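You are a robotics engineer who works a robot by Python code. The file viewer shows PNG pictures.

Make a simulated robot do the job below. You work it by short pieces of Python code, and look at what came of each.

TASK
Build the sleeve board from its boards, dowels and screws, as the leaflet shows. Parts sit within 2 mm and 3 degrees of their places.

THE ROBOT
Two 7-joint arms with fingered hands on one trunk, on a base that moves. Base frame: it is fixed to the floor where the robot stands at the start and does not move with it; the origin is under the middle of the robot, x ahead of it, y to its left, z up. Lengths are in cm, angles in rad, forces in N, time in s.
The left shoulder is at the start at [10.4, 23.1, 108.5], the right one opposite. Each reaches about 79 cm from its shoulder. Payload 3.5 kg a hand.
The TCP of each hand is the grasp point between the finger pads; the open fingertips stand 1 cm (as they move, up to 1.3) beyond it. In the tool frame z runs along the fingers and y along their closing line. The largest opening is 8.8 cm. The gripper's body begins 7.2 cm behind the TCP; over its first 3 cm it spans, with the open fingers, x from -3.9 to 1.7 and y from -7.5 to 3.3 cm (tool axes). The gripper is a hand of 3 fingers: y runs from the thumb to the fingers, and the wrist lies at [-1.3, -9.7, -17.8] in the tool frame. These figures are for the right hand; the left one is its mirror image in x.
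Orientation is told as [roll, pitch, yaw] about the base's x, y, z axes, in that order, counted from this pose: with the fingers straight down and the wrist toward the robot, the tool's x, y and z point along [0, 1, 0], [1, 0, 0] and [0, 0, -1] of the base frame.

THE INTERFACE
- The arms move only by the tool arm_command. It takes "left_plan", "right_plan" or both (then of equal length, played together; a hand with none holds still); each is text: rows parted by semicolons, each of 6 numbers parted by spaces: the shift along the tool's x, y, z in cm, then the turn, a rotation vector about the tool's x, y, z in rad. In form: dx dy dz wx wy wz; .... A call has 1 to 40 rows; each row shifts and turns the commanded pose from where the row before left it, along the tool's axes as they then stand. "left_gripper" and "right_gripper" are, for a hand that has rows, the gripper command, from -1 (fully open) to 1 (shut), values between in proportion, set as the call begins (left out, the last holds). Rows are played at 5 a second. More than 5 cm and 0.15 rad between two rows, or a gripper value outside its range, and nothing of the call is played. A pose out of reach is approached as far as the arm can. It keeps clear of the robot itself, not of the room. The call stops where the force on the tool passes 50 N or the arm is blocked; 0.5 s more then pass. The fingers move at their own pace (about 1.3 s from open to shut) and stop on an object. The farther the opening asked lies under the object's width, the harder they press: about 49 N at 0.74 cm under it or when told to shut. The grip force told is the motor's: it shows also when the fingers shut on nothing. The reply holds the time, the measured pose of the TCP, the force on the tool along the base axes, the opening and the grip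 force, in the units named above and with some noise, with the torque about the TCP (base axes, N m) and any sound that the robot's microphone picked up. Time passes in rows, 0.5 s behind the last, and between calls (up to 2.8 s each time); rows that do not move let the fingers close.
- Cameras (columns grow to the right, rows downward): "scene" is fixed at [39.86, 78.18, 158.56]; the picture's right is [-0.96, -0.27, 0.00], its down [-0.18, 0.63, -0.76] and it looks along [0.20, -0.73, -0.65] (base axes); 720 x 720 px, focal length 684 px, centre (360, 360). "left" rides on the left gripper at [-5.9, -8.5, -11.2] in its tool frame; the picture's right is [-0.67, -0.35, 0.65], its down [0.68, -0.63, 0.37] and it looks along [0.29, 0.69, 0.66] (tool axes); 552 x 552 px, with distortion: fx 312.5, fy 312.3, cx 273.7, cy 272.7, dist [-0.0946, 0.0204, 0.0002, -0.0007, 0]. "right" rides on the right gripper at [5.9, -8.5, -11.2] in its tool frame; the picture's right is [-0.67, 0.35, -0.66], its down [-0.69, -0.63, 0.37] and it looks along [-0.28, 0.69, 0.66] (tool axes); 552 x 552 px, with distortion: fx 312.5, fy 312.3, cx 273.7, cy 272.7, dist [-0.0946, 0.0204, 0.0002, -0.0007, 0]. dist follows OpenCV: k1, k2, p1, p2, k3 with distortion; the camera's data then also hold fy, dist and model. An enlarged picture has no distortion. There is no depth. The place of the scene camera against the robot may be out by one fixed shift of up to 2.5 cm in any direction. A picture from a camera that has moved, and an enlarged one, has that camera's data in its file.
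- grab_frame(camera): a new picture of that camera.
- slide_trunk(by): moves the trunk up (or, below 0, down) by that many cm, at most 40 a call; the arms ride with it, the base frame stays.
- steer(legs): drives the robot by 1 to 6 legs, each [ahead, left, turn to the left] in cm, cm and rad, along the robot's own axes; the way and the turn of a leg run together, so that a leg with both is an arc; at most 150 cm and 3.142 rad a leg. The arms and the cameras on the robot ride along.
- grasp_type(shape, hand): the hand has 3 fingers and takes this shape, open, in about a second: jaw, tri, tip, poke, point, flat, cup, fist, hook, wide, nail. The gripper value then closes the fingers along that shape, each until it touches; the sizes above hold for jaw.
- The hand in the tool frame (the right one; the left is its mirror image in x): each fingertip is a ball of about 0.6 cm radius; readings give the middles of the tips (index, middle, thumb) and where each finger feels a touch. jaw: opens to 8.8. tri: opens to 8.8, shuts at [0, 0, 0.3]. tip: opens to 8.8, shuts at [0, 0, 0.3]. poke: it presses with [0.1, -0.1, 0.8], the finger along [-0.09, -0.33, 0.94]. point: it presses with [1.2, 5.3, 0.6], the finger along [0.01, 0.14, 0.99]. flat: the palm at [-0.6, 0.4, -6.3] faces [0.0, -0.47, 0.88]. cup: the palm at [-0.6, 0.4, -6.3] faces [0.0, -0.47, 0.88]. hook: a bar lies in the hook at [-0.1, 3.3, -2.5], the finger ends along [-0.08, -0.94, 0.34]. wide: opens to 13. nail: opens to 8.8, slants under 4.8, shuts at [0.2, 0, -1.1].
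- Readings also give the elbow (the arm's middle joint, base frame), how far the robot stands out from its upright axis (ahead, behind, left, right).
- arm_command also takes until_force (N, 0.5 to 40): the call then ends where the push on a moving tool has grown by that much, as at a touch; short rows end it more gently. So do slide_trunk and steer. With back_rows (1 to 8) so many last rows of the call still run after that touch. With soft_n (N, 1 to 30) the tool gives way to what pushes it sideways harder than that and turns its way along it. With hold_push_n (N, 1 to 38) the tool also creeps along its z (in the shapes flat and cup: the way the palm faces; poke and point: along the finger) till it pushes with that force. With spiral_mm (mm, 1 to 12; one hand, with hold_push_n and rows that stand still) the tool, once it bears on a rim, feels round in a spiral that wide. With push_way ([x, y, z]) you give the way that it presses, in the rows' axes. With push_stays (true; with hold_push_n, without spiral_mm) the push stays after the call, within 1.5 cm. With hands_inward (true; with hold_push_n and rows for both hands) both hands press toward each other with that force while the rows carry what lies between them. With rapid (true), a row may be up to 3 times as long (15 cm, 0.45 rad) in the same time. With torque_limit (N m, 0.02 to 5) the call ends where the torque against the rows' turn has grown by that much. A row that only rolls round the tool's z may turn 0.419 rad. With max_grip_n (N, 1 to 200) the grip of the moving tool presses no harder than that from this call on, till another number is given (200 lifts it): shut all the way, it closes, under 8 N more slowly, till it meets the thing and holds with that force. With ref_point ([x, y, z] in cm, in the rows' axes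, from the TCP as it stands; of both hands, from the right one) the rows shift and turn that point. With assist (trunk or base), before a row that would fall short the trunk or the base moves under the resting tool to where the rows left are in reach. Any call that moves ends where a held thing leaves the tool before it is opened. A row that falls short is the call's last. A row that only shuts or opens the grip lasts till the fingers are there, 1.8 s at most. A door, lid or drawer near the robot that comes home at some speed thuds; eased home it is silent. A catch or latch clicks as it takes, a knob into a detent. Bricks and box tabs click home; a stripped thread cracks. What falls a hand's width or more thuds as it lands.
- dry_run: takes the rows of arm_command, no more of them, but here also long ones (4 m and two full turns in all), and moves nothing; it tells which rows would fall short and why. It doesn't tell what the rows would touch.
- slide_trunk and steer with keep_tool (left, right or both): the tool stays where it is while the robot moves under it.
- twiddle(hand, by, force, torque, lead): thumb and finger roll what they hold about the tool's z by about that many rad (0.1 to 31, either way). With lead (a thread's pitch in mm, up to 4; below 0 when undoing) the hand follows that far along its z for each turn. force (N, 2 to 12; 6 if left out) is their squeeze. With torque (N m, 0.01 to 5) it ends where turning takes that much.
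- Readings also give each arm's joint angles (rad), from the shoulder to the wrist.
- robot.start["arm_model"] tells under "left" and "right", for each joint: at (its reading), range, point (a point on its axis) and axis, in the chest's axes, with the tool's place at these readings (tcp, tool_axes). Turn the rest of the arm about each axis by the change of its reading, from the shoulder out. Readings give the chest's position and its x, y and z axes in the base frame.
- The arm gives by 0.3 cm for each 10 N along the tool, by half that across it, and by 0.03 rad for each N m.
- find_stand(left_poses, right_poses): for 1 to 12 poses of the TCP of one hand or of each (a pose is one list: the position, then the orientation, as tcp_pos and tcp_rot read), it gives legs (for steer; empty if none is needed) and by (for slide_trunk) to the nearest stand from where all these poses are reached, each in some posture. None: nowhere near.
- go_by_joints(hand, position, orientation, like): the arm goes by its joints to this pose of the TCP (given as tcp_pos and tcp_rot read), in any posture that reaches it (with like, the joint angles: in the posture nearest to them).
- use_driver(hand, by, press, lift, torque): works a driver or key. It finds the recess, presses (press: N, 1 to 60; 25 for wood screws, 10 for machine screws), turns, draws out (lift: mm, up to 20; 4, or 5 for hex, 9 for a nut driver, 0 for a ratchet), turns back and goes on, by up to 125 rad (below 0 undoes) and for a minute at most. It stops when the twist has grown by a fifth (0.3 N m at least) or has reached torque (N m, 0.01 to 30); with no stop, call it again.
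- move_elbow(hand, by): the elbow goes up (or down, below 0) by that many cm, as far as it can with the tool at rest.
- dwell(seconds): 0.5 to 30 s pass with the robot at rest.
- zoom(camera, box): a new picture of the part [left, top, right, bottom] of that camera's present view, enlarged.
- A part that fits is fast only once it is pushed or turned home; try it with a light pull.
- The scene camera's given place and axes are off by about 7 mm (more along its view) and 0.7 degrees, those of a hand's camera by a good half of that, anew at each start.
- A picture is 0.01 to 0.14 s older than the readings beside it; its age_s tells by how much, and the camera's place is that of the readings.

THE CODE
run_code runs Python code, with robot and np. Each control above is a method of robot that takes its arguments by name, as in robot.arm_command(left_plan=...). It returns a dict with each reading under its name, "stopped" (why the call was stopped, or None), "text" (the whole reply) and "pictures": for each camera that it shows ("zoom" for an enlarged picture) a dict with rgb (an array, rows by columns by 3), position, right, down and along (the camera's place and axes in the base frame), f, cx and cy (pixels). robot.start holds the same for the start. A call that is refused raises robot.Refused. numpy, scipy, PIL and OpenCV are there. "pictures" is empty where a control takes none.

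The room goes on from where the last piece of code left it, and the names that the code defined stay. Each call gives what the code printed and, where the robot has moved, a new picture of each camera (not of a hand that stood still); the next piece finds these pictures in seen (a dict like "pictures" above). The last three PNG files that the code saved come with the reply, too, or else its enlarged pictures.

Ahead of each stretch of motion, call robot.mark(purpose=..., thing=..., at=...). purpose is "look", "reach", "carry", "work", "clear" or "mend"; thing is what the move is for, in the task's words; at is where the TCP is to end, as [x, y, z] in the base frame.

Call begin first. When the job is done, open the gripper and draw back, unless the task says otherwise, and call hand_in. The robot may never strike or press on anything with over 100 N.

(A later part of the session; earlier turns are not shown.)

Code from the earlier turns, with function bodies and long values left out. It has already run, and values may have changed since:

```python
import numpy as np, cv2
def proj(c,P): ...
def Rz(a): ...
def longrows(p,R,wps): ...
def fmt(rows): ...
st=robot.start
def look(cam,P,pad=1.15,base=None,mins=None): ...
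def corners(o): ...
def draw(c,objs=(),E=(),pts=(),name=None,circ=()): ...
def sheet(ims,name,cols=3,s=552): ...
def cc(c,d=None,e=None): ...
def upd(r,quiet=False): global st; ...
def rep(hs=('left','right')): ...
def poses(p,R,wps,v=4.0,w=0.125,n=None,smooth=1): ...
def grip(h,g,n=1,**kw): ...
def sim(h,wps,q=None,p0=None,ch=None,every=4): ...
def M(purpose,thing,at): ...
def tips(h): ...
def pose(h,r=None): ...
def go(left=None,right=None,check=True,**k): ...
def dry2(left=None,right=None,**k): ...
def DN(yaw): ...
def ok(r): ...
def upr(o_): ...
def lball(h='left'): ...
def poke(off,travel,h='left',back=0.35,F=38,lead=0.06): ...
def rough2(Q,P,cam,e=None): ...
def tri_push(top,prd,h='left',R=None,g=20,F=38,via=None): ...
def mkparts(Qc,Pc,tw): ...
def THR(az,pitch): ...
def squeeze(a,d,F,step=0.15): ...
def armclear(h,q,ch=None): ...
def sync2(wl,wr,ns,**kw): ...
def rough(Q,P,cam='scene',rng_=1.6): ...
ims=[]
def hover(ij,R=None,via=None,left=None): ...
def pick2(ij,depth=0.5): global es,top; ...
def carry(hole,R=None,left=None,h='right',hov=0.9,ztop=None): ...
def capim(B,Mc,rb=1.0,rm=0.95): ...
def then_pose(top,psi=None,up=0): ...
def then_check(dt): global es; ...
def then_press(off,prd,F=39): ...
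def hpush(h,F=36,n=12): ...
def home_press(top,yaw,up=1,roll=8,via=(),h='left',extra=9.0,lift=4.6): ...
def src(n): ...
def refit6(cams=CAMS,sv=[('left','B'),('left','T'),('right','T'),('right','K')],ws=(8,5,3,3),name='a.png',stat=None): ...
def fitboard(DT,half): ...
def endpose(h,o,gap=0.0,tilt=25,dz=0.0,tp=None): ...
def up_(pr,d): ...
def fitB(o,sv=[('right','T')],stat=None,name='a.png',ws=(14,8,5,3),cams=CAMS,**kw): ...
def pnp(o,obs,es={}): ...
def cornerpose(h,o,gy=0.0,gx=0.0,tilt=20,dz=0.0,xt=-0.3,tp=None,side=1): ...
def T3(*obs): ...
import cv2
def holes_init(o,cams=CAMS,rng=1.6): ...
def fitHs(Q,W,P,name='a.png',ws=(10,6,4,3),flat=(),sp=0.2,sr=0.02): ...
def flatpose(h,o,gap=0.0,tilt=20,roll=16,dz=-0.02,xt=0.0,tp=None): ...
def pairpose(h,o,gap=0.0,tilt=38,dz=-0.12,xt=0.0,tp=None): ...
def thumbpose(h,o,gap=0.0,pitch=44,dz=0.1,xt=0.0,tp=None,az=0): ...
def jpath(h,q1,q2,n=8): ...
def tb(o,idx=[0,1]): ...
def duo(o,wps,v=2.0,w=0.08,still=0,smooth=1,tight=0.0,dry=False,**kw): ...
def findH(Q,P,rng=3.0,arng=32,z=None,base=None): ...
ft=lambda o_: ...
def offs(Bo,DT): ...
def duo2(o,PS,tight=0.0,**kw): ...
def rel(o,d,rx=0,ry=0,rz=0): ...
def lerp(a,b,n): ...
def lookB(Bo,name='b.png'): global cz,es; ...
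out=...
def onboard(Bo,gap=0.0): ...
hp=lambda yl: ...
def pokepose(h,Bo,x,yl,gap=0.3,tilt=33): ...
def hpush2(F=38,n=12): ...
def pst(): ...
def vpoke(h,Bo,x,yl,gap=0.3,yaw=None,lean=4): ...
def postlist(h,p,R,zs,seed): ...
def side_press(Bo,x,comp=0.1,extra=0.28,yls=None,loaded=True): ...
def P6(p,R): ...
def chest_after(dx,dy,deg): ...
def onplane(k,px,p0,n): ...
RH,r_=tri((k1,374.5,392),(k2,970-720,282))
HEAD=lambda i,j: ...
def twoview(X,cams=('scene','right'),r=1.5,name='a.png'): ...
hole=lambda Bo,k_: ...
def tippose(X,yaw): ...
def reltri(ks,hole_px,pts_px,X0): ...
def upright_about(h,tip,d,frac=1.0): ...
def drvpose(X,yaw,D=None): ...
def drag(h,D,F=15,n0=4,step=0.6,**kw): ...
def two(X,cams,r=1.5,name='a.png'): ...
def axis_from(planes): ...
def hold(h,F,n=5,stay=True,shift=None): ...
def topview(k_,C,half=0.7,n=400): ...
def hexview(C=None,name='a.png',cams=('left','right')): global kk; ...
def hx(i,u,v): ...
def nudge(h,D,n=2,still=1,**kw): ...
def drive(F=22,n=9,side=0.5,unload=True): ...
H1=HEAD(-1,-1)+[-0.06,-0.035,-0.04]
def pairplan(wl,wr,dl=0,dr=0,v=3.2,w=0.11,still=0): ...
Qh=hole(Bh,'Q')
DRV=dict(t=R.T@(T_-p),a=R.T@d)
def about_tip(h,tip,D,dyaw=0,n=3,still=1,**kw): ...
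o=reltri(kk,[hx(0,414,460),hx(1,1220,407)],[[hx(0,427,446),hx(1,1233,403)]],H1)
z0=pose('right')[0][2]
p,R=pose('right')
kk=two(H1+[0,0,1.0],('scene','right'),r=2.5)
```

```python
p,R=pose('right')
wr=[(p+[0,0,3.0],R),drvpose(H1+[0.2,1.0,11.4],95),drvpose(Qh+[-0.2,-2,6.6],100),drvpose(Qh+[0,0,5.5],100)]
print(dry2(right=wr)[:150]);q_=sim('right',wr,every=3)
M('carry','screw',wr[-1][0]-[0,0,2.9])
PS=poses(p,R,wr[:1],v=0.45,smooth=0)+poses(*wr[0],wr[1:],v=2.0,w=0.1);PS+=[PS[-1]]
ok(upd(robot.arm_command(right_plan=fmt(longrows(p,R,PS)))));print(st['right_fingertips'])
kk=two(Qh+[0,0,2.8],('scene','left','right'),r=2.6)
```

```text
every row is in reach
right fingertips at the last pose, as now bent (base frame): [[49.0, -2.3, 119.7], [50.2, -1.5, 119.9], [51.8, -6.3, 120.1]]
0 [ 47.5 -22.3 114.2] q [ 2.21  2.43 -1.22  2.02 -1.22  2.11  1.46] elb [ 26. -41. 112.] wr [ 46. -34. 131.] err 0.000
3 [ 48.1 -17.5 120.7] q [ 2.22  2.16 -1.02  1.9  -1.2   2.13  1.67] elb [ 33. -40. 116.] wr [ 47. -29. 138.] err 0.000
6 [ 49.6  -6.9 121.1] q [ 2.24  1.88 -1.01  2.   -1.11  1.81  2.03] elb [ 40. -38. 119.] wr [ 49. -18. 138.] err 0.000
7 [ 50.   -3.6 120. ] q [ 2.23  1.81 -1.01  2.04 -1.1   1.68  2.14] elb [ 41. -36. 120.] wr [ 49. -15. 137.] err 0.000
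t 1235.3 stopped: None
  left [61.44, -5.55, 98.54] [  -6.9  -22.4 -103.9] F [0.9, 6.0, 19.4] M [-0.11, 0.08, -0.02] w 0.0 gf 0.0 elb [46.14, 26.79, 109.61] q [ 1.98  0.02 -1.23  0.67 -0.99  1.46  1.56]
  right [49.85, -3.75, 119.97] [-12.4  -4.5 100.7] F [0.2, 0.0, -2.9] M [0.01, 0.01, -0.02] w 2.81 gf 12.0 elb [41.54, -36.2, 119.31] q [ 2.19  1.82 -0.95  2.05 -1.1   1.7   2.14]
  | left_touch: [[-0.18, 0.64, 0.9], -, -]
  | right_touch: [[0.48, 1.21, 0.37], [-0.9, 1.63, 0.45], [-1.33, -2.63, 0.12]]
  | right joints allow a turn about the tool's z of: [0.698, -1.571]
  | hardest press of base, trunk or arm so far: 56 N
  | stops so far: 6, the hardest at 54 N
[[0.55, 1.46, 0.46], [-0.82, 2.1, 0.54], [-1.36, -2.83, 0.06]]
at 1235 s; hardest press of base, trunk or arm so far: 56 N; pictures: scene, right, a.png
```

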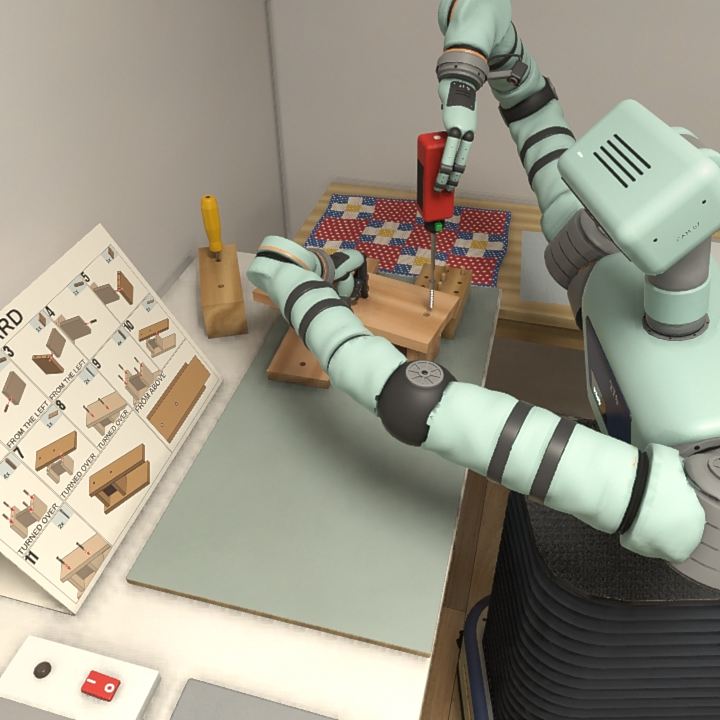

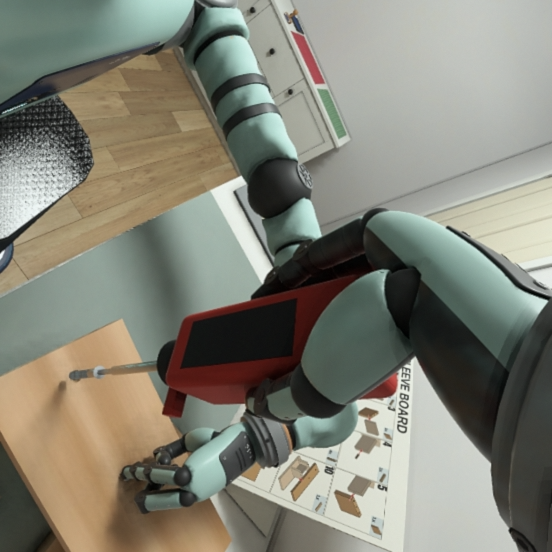

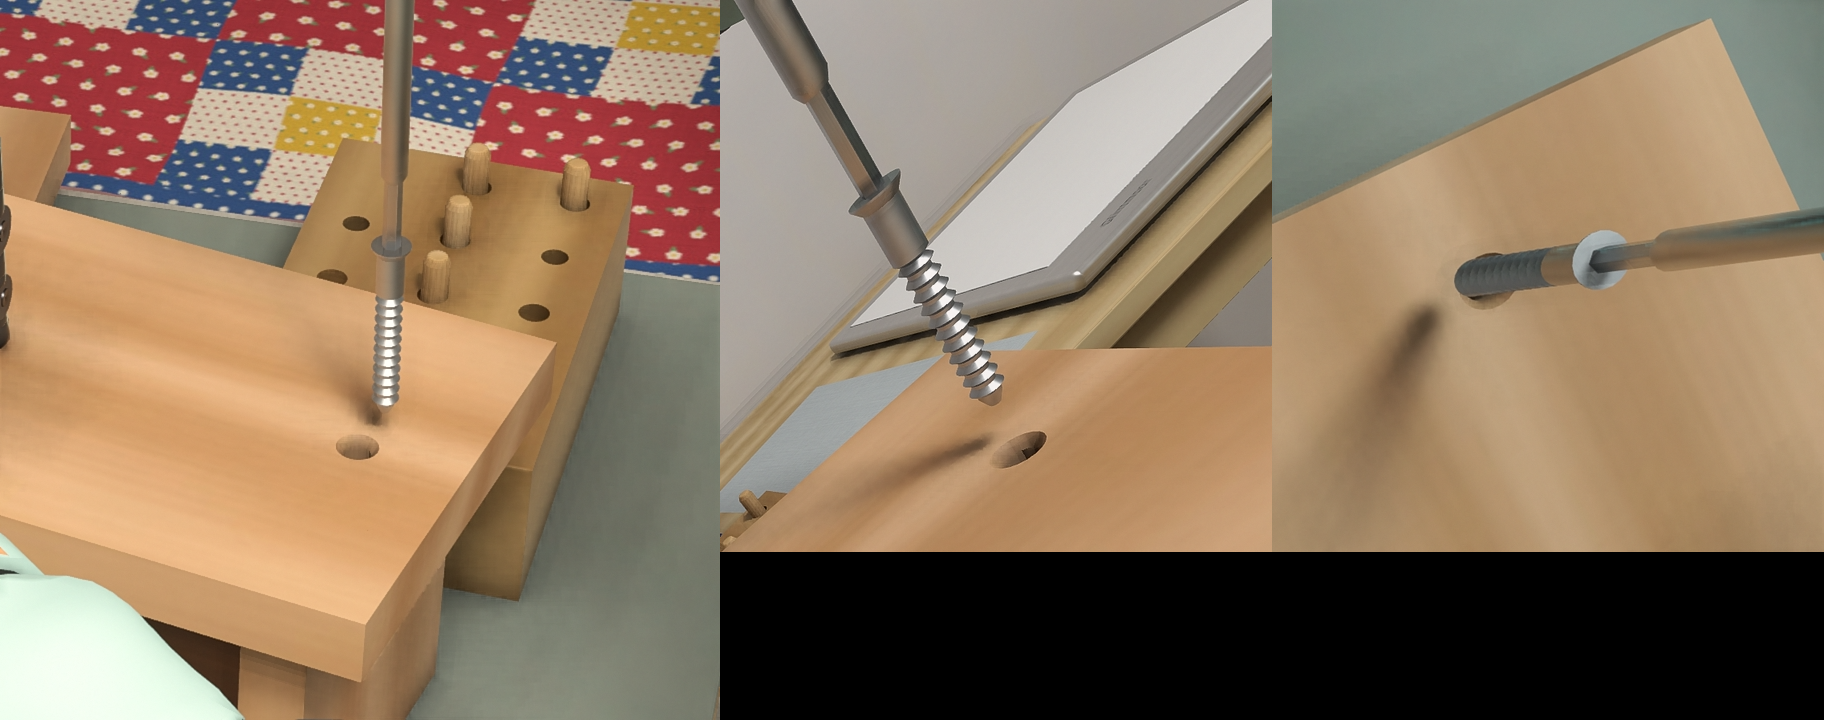

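```python
o=reltri(kk[:2],[(357,447),(299,449)],[[(386,410),(274,402)],[(392,246),(155,193)]],Qh)
d=axis_from([(kk[0],(386,410),(399,2)),(kk[1],(274,402),(40,2)),(kk[2],(200,276),(550,232))])
p,R=pose('right');print(R.T@(Qh+o[0]-p),R.T@d)
```

```text
[-0.565 -0.678  0.781] [0.006, 0.006]
[-0.431 -0.595  5.7  ] [0.03, 0.03]
axis [-0.032 -0.02  -0.999] lean [-1.9 -1.2] cond [1.61 0.64 0.  ]
[ 4.042 -2.405 20.728] [ 0.249 -0.093  0.964]
at 1235 s; hardest press of base, trunk or arm so far: 56 N; pictures: none, as the robot has not moved
```

```python
SCR=dict(t=R.T@(Qh+o[0]-p),a=R.T@d)
W=drvpose(Qh+[0,0,0.15],100,SCR)
ok(go(right=[(W[0]+[0,0,0.4],W[1]),W],v=0.4,w=0.03,still=1,quiet=True))
kk=two(Qh+[0,0,0.8],('scene','left','right'),r=1.2)
```

```text
at 1237 s; hardest press of base, trunk or arm so far: 56 N; pictures: scene, right, a.png
```

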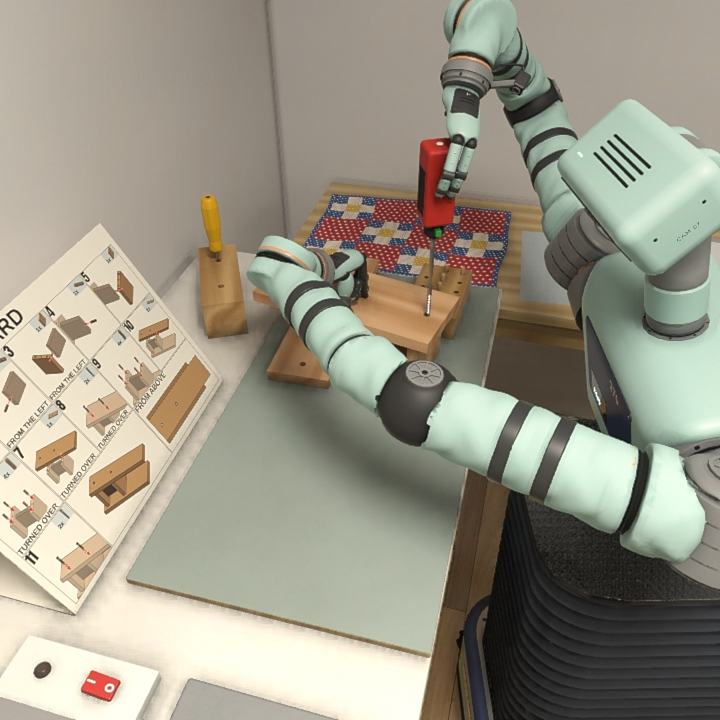

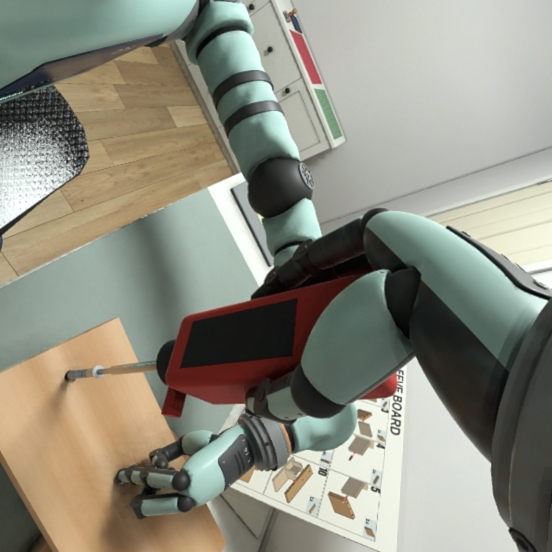

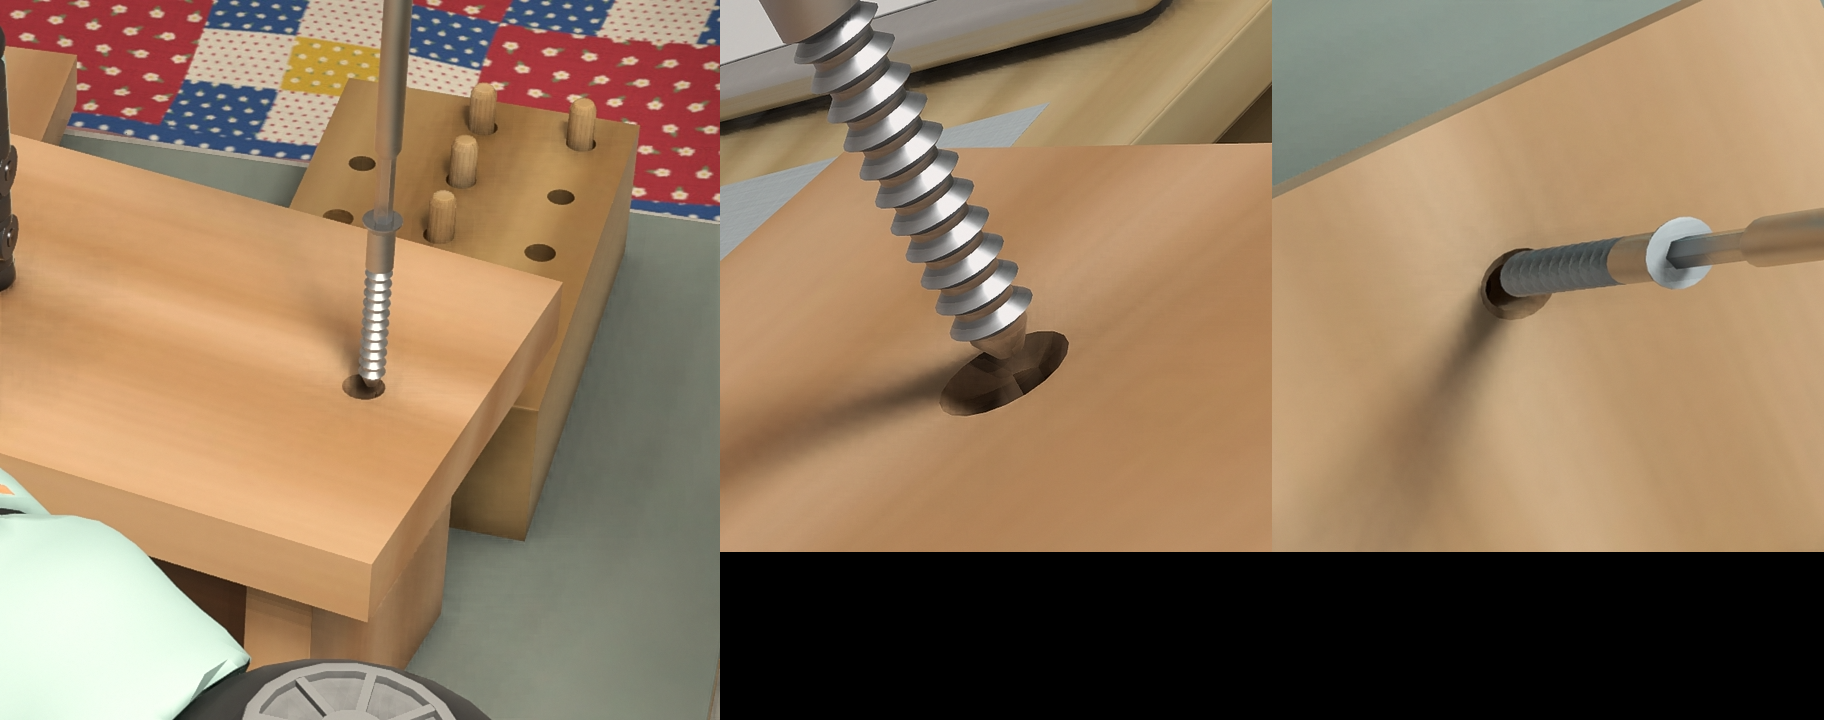

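```python
o=reltri(kk[:2],[(363,387),(284,373)],[[(372,385),(286,354)]],Qh)
z0=pose('right')[0][2]
R_=pose('right')[1];rows=[np.r_[R_.T@np.r_[-o[0][:2],-0.05],0,0,0]]+[np.r_[R_.T@np.array([0,0,-0.2]),0,0,0]]*14
r=ok(upd(robot.arm_command(right_plan=fmt(rows),until_force=4),True));rep(('right',));print(pose('right')[0][2]-z0,st['right_fingertips'])
kk=two(Qh+[0,0,2.8],('scene','left','right'),r=2.6)
```

```text
[-0.206 -0.12   0.029] [0.012, 0.012]
t 1240.1 stopped: stopped in row 15 (right hand): the force on the tool changed by as much as was asked; the commanded pose now lies on the row's line, as far along as the tool got
  right [49.8, -3.29, 117.25] [-14.4  -5.1 100.8] F [1.0, 0.2, -2.6] M [0.0, 0.02, 0.01] w 2.81 gf 12.0 elb [39.78, -37.84, 118.78] q [ 2.13  1.89 -0.96  2.16 -1.05  1.55  2.15]
  | left_touch: [[-0.13, 0.5, 0.9], -, -]
  | right_touch: [[0.48, 1.17, 0.37], [-0.87, 1.71, 0.49], [-1.27, -2.66, 0.08]]
  | right joints allow a turn about the tool's z of: [0.698, -2.269]
  | hardest press of base, trunk or arm so far: 56 N
  | stops so far: 6, the hardest at 54 N
  | stopped in row 15 (right hand): the force on the tool changed by as much as was asked; the commanded pose now lies on the row's line, as far along as the tool got
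-2.200000000000003 [[0.55, 1.46, 0.46], [-0.82, 2.1, 0.54], [-1.59, -2.86, 0.11]]
at 1240 s; hardest press of base, trunk or arm so far: 56 N; pictures: scene, right, a.png
```

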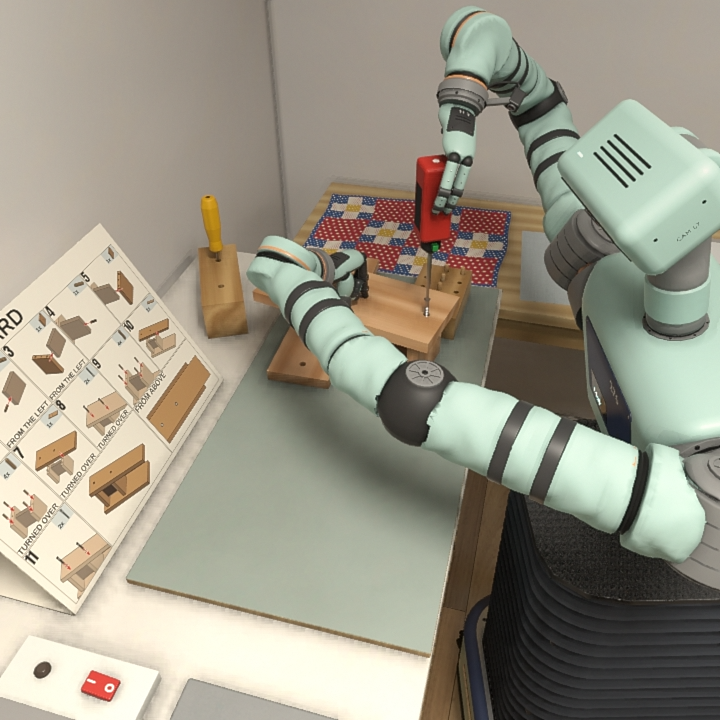

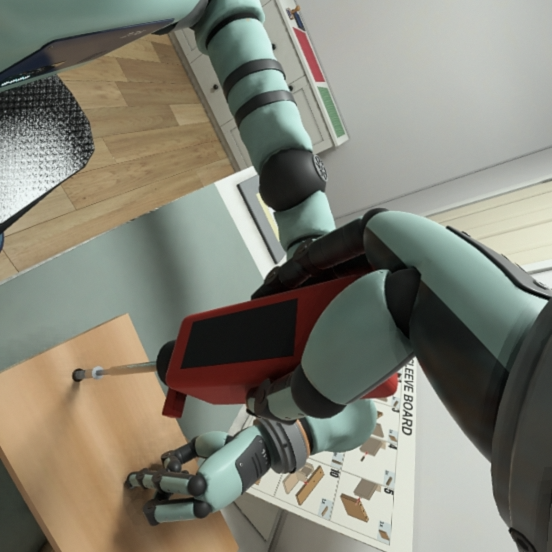

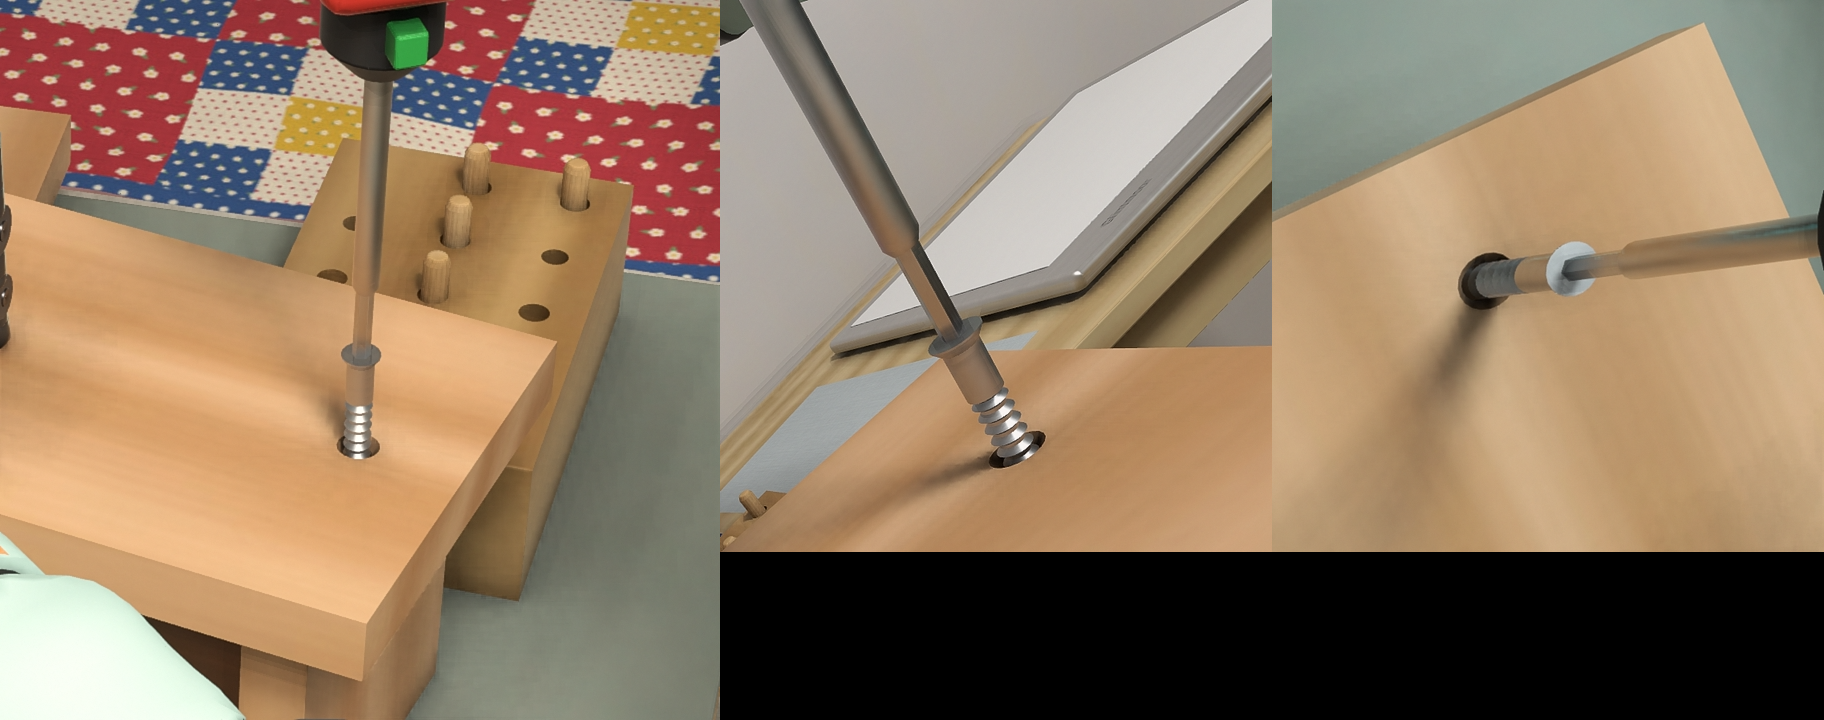

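```python
p,R=pose('right')
def repose(axis_xy,z,yaw,n=9,N=4,off=(-0.35,-0.45,0)):
    p,R=pose('right');R_=DN(yaw);W=(np.r_[axis_xy[:2],z]-R_@np.array(off),R_)
    PS=[(p,R)]+poses(p,R,[W],n=n)
    ok(upd(robot.arm_command(right_plan=fmt(longrows(p,R,PS+[PS[-1]])),right_gripper=1,max_grip_n=N),True));rep(('right',));print(st['right_fingertips'])
g=p+R@np.array([-1.1,-0.5,0]);print(g,Qh)
M('mend','electric driver',np.r_[Qh[:2],g[2]])
repose(Qh,g[2]-0.05,100)
kk=two(Qh+[0,0,11],('scene','left','right'),r=11)
```

```text
[ 50.944  -3.603 117.479] [51.057 -3.695 97.952]
t 1242.8 stopped: None
  right [50.62, -3.43, 117.56] [-0.8 -0.5 99.9] F [1.2, 1.4, -0.5] M [0.29, -0.17, -0.02] w 3.23 gf 4.8 elb [43.61, -35.28, 119.42] q [ 2.12  1.74 -0.99  2.01 -1.12  1.8   2.16]
  | left_touch: [[-0.28, 0.54, 0.81], -, -]
  | right_touch: [[0.52, 1.36, 0.38], [-1.01, 1.81, 0.33], [-0.61, -2.65, 0.12]]
  | right joints allow a turn about the tool's z of: [0.698, -1.396]
  | hardest press of base, trunk or arm so far: 56 N
  | stops so far: 6, the hardest at 54 N
[[0.58, 1.77, 0.36], [-0.92, 2.29, 0.41], [-0.65, -3.09, 0.13]]
at 1243 s; hardest press of base, trunk or arm so far: 56 N; pictures: scene, right, a.png
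```

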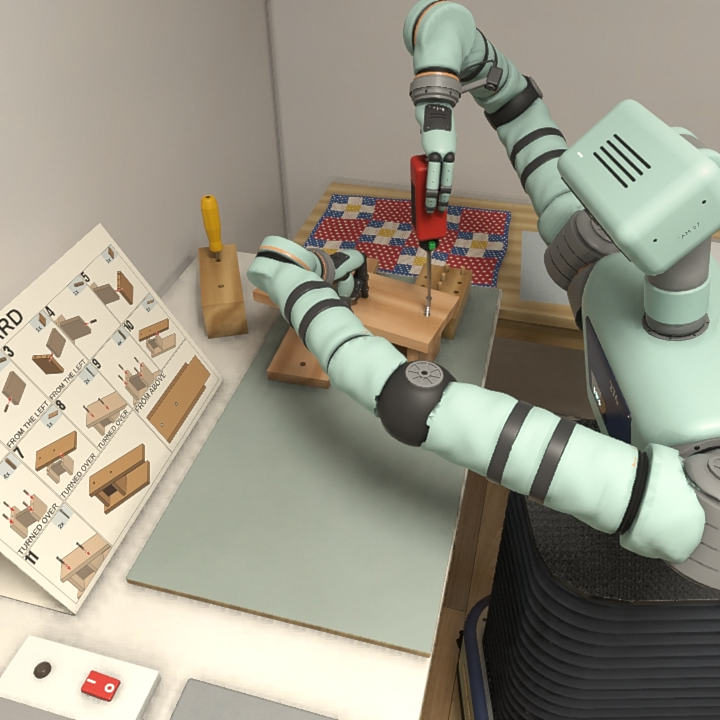

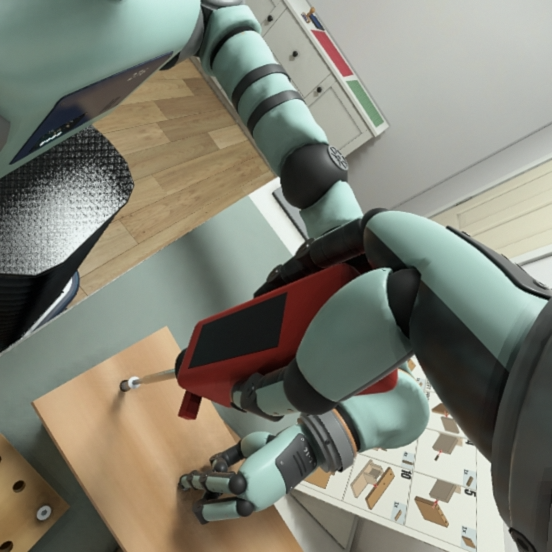

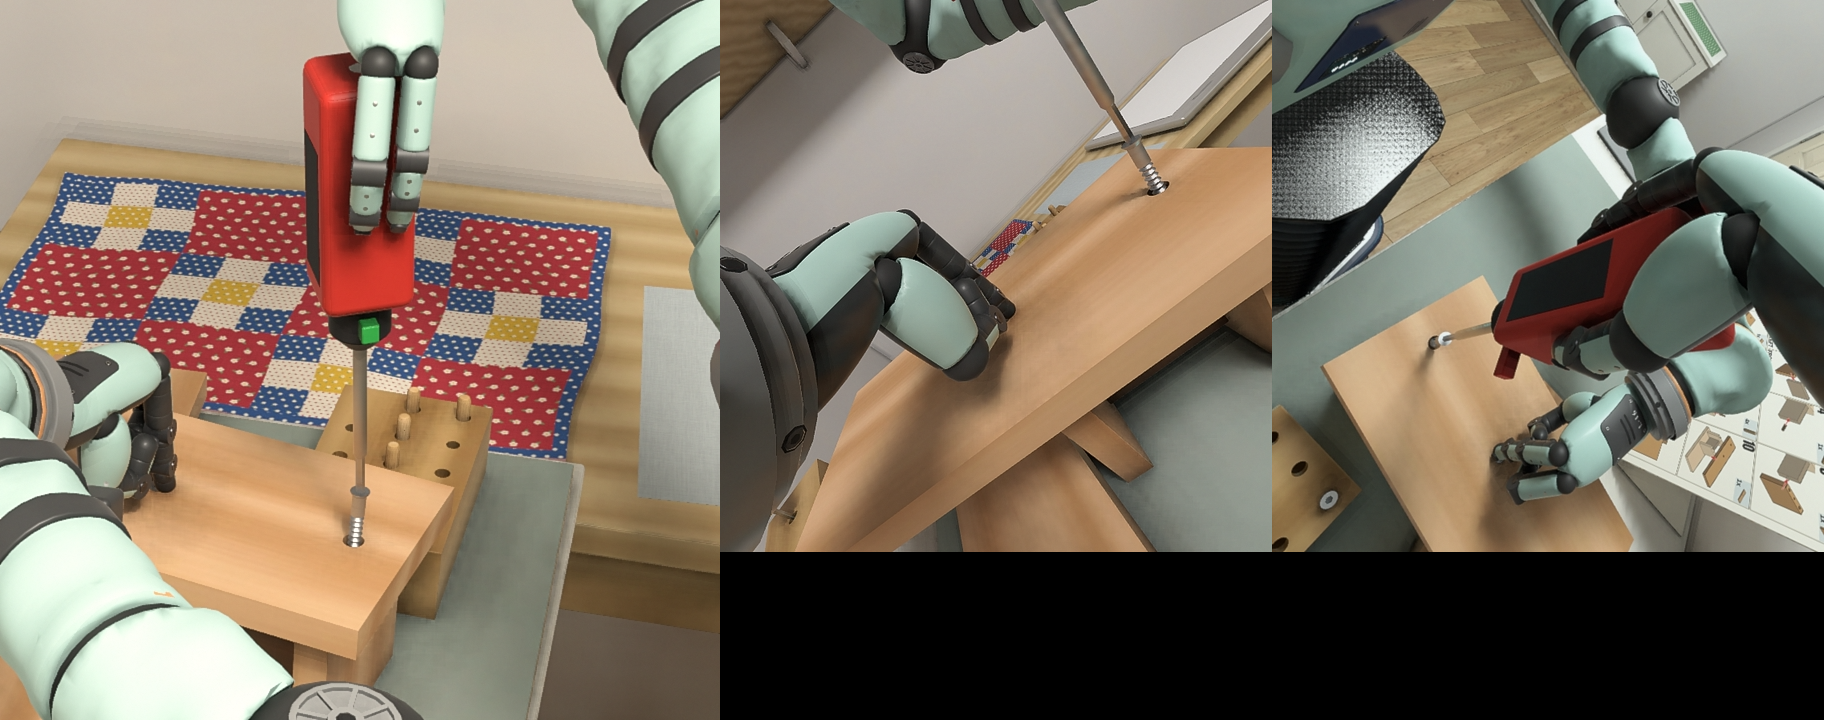

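```python
kk=two(Qh+[0,0,5.2],('scene','left'),r=4.6)
```

```text
at 1243 s; hardest press of base, trunk or arm so far: 56 N; pictures: a.png
```

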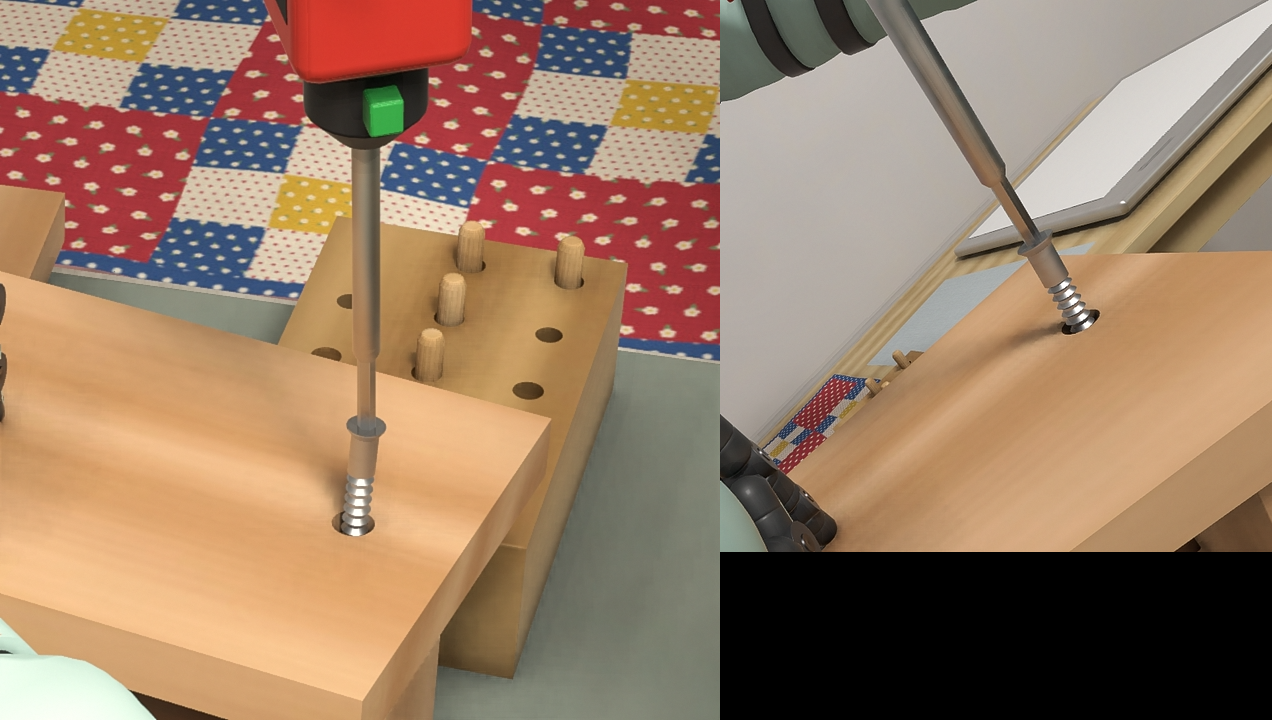

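```python
o=reltri(kk[:2],[(353,523),(359,322)],[[(366,427),(315,243)]],Qh)
d=axis_from([(kk[0],(366,427),(366,150)),(kk[1],(315,243),(168,2))])
p,R=pose('right');tip=Qh+o[0];print(R.T@(tip-p),R.T@d,'axis at tcp height',R.T@(tip-d*(p[2]-tip[2])/-d[2]-p))
```

```text
[-0.132 -0.186  2.803] [0.033, 0.033]
axis [-0.054 -0.031 -0.998] lean [-3.1 -1.8] cond [1.29 0.57]
[ 0.012 -0.648 16.801] [ 0.073 -0.03   0.997] axis at tcp height [-1.209 -0.138  0.016]
at 1243 s; hardest press of base, trunk or arm so far: 56 N; pictures: none, as the robot has not moved
```

```python
def drvobj(tip,d,yaw):
    z=-d/np.linalg.norm(d);x=Rz(yaw)@np.array([1.,0,0]);x-=z*(x@z);x/=np.linalg.norm(x)
    return dict(p=tip+z*16.4,R=np.column_stack([x,np.cross(z,x),z]),boxes=[(np.zeros(3),np.array([2,2,5.5]))])
Do=drvobj(tip,d,119)
cs_=[look(c_,corners(Do),1.25) for c_ in ('scene','right')]
ims=[draw(c_,[Do],None) if True else None for c_ in cs_]
out=[]
for c_,im in zip(cs_,ims):
    im=np.ascontiguousarray(im)
    for X in tips('right'):
        u=proj(cc(c_),X[None])[0]*im.shape[0]/c_['rgb'].shape[0];cv2.circle(im,(int(u[0]),int(u[1])),5,(255,255,0),1)
    out.append(im)
sheet(out,'a.png',2,800)
print((tips('right')-Do['p'])@Do['R'])
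```

```text
Traceback (most recent call last):
  File "code423", line 6, in <module>
    ims=[draw(c_,[Do],None) if True else None for c_ in cs_]
         ~~~~^^^^^^^^^^^^^^
TypeError: 'NoneType' object is not iterable
at 1243 s; hardest press of base, trunk or arm so far: 56 N; pictures: 3390_zoom.png, 3392_zoom.png
```

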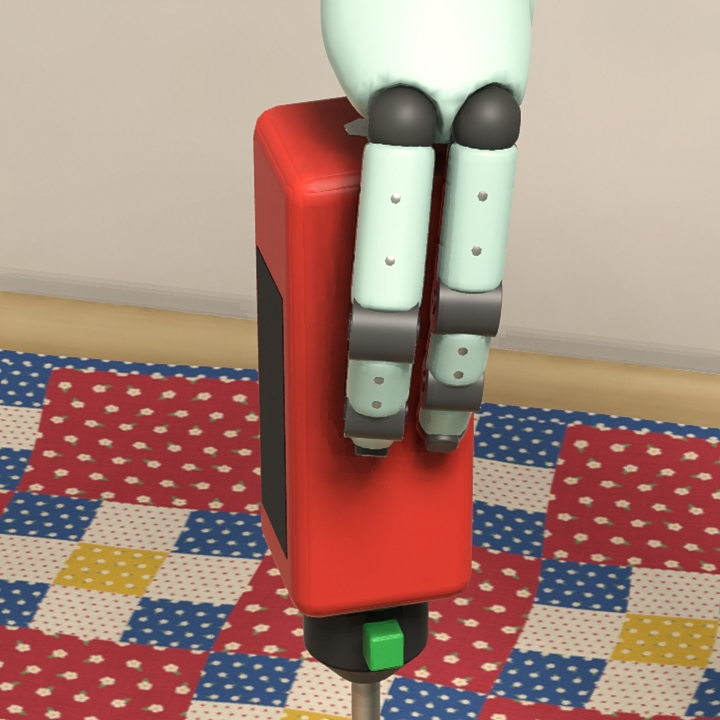

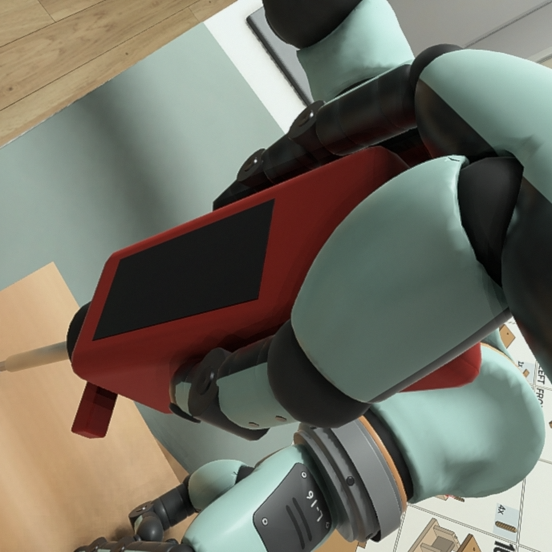

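```python
p,R=pose('right');W=upright_about('right',tip,-d,1.0);W=(W[0]+[0.22,0.28,-0.05],W[1])
M('work','screw',W[0]-[0,0,2.8])
ok(go(right=[W],v=0.3,w=0.03,quiet=True));grip('right',1,2,max_grip_n=36)
hold('left',33,4,shift=[0,0.12,0])
kk=two(Qh+[0,0,5.2],('scene','left'),r=4.6)
```

```text
t 1245.5 stopped: None
  right [50.02, -3.59, 117.33] [ -3.3  -1.4 100. ] F [-0.5, -0.1, -3.3] M [0.01, 0.08, 0.03] w 2.07 gf 36.0 elb [42.98, -35.82, 119.01] q [ 2.11  1.78 -0.97  2.05 -1.1   1.75  2.17]
  | left_touch: [[-0.21, 0.59, 0.77], -, -]
  | right_touch: [[0.39, 0.68, 0.23], [-0.75, 1.78, 0.43], [-2.83, -2.07, -0.61]]
  | right joints allow a turn about the tool's z of: [0.698, -1.571]
  | hardest press of base, trunk or arm so far: 56 N
  | stops so far: 6, the hardest at 54 N
  tips [[0.6, 0.89, 0.24], [-0.61, 2.12, 0.5], [-3.04, -2.16, -0.56]]
t 1247.0 stopped: None
  left [61.45, -5.34, 98.39] [  -6.9  -23.1 -103.8] F [2.1, 3.7, 35.1] M [-0.29, 0.16, 0.0] w 0.0 gf 0.1 elb [46.23, 27.03, 109.59] q [ 1.97  0.02 -1.23  0.68 -0.98  1.46  1.56]
  | left_touch: [[-0.21, 0.87, 0.83], -, -]
  | right_touch: [[0.43, 0.71, 0.19], [-0.77, 1.78, 0.4], [-2.74, -2.02, -0.51]]
  | left joints allow a turn about the tool's z of: [0.0, -0.873]
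  | hardest press of base, trunk or arm so far: 56 N
  | stops so far: 6, the hardest at 54 N
at 1247 s; hardest press of base, trunk or arm so far: 56 N; pictures: scene, right, a.png
```

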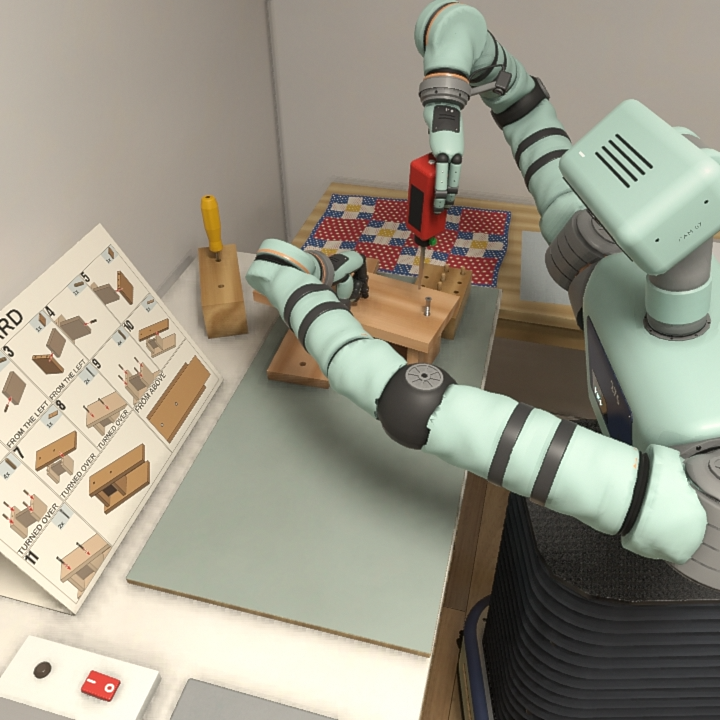

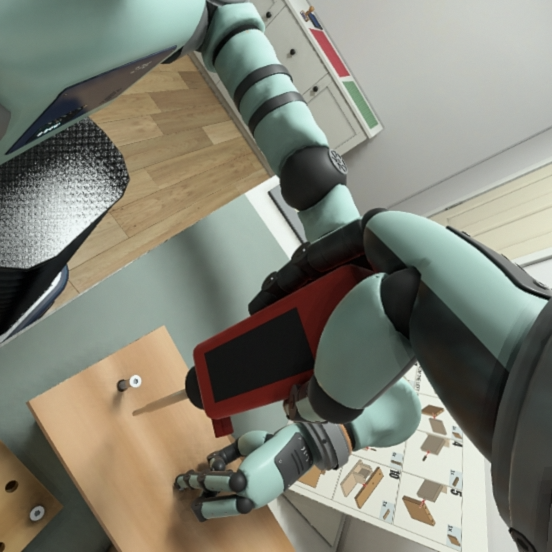

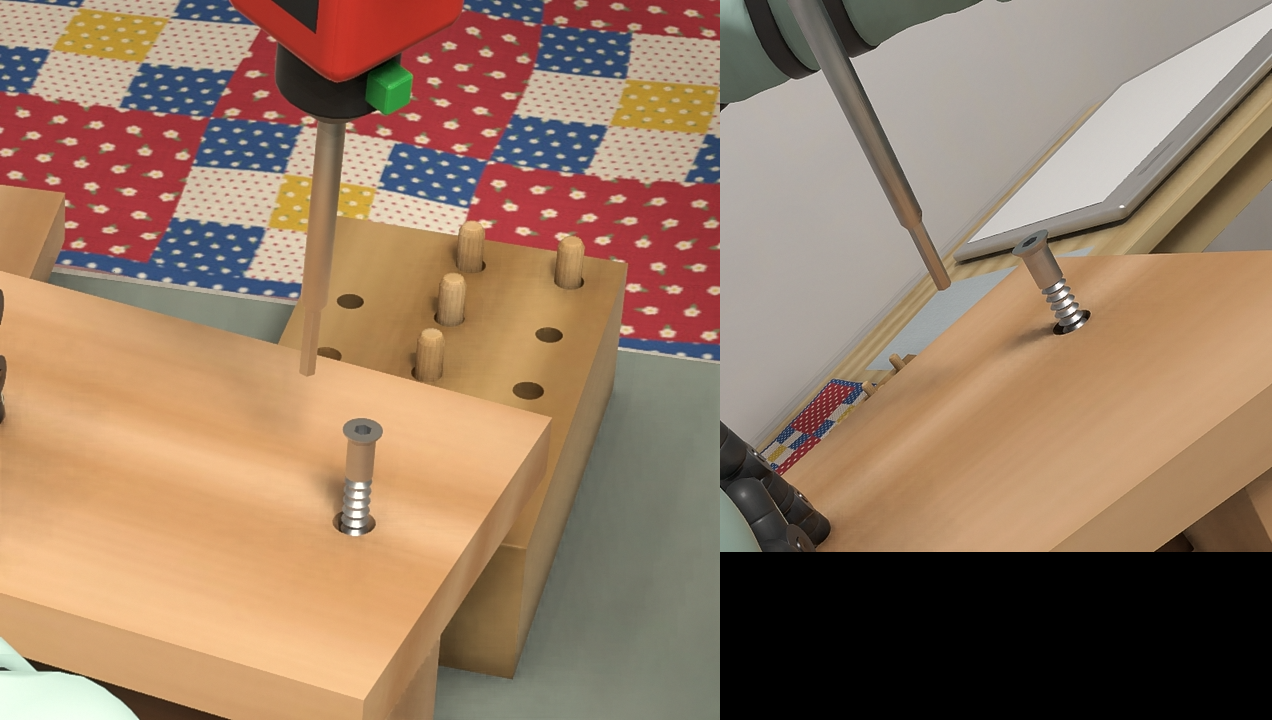

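```python
p,R=pose('right');DRV=dict(t=np.array([1.8,-1.8,16.4]),a=np.array([0.17,-0.08,0.982]))
wr=[(p+[1,-0.5,1.5],R),drvpose([72,-8.5,102],68),drvpose([84,-9.5,100.5],44),drvpose(RH+[0,0,3.5],40)]
print(dry2(right=wr)[:150]);q_=sim('right',wr)
M('mend','electric driver',wr[-1][0])
ok(go(right=wr,rg=1,max_grip_n=14,v=3.2,w=0.11,still=2));print(st['right_fingertips'])
kk=two(RH+[0,0,5],('scene','right'),r=5.5)
```

```text
every row is in reach
right fingertips at the last pose, as now bent (base frame): [[88.1, -7.6, 112.5], [89.8, -7.7, 112.5], [87.9, -12.3, 113.6]]
0 [ 52.7  -4.4 118.9] q [ 2.11  1.74 -0.99  1.93 -1.19  1.83  2.11] elb [ 44. -35. 120.] wr [ 54. -14. 136.] err 0.000
4 [ 67.7  -7.1 118.6] q [ 2.06  1.64 -1.1   1.62 -1.5   1.71  2.19] elb [ 46. -33. 119.] wr [ 63. -17. 136.] err 0.000
8 [ 82.   -8.3 117.3] q [ 2.07  1.39 -1.23  1.2  -1.81  1.59  2.42] elb [ 51. -28. 120.] wr [ 73. -15. 134.] err 0.000
10 [ 87.8  -8.5 113. ] q [ 1.99  1.26 -1.25  1.02 -1.85  1.46  2.48] elb [ 54. -25. 118.] wr [ 78. -14. 130.] err 0.000
rows 17
t 1251.5 stopped: None
  right [87.75, -8.87, 112.88] [-9.3 -5.  40.6] F [-0.8, 0.2, -3.4] M [0.07, -0.02, 0.01] w 2.69 gf 14.2 elb [54.15, -25.62, 117.8] q [ 2.    1.29 -1.24  1.04 -1.84  1.46  2.48]
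  | left_touch: [[-0.2, 0.61, 0.86], -, -]
  | right_touch: [[0.48, 1.11, 0.26], [-0.9, 1.78, 0.61], [-1.63, -2.45, 0.01]]
  | right joints allow a turn about the tool's z of: [0.349, -0.524]
  | hardest press of base, trunk or arm so far: 56 N
  | stops so far: 6, the hardest at 54 N
[[0.65, 1.35, 0.31], [-0.75, 2.06, 0.59], [-1.76, -2.81, -0.1]]
at 1252 s; hardest press of base, trunk or arm so far: 56 N; pictures: scene, right, a.png
```

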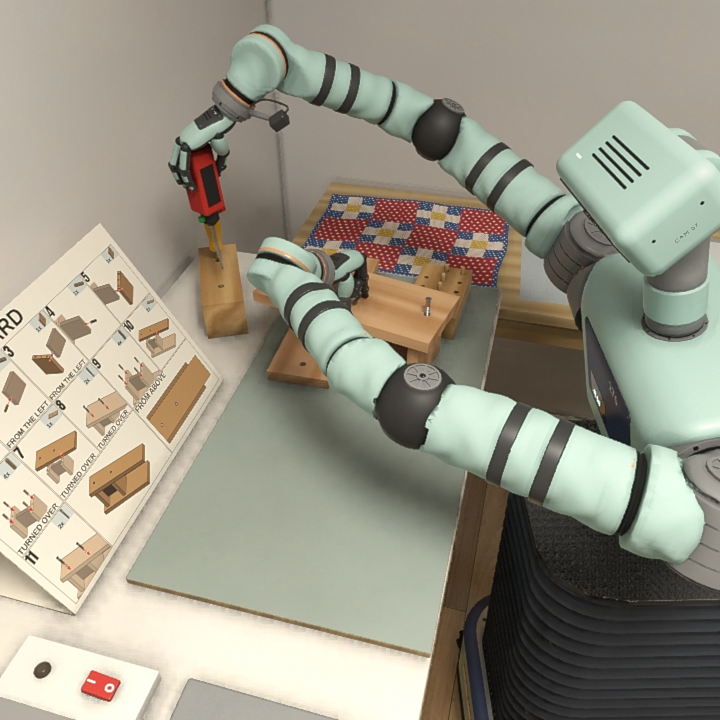

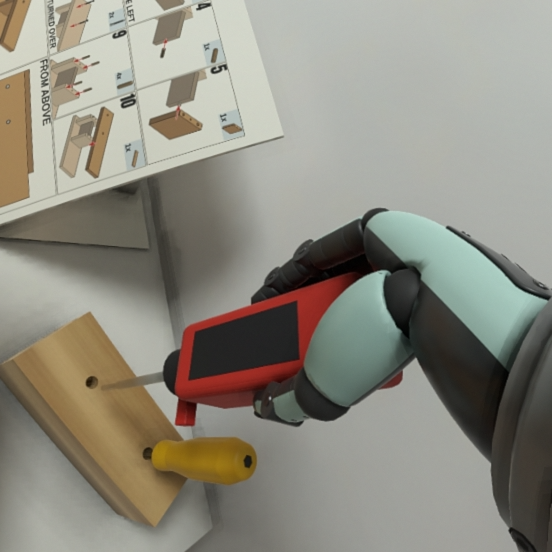

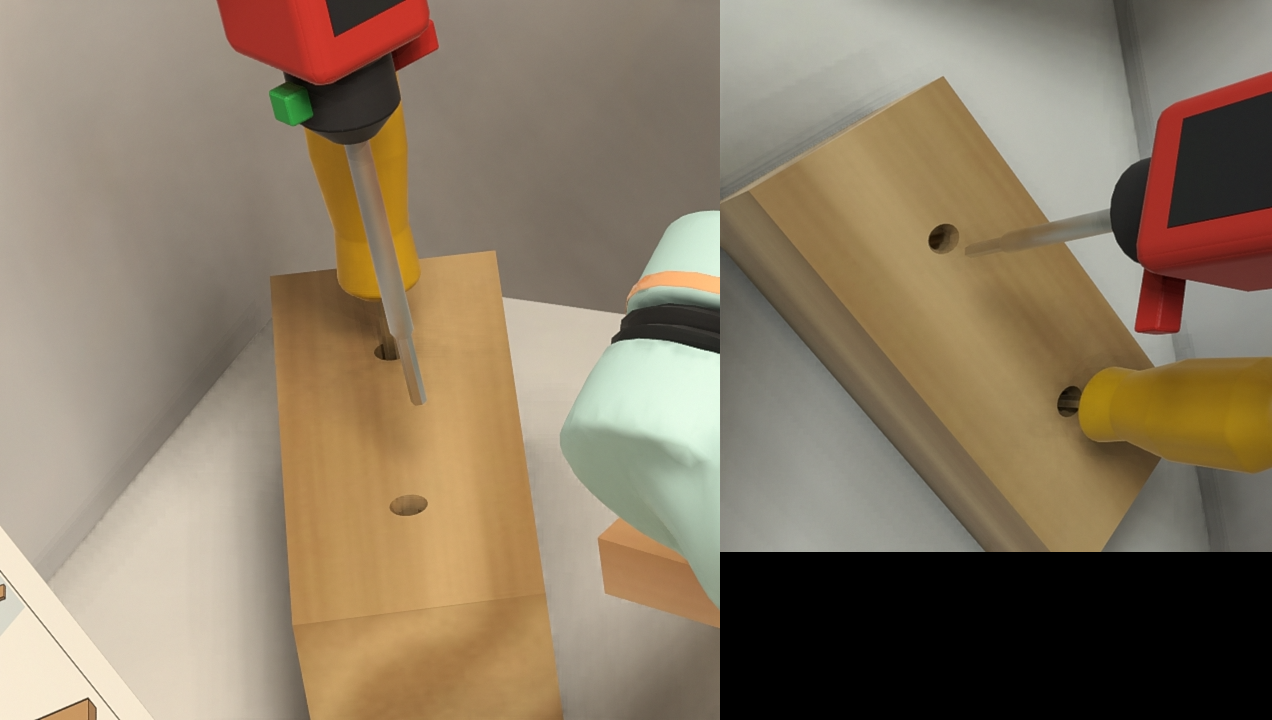

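```python
o=reltri(kk,[(408,505),(224,238)],[[(419,403),(249,250)]],RH)
d=axis_from([(kk[0],(419,403),(356,143)),(kk[1],(249,250),(390,221))])
p,R=pose('right');DRV=dict(t=R.T@(RH+o[0]-p),a=R.T@d);print(DRV,DRV['t']-DRV['a']*DRV['t'][2]/DRV['a'][2])
a_=DRV['t']-np.array([-1.3,-0.3,0]);a_/=np.linalg.norm(a_);print(a_)
DRV['a']=(DRV['a']+a_)/np.linalg.norm(DRV['a']+a_)
W1=drvpose(RH+[0,0,0.6],40);W2=drvpose(RH+[0,0,-6.9],42);print(dry2(right=[W1,W2])[:100])
ok(go(right=[W1],v=1,w=0.05,quiet=True,still=1))
kk=two(RH+[0,0,0.5],('scene','right'),r=1.5)
```

```text
[-0.596 -0.546  3.218] [0.017, 0.017]
axis [-0.076 -0.002 -0.997] lean [-4.4 -0.1] cond [1.26 0.65]
{'t': array([ 1.873, -2.51 , 16.479]), 'a': array([ 0.207, -0.146,  0.967])} [-1.65  -0.031  0.   ]
[ 0.187 -0.131  0.974]
every row is in reach
right fingertips at the last pose, as now bent (base frame): [[87.9, -6.9, 102
at 1253 s; hardest press of base, trunk or arm so far: 56 N; pictures: scene, right, a.png
```

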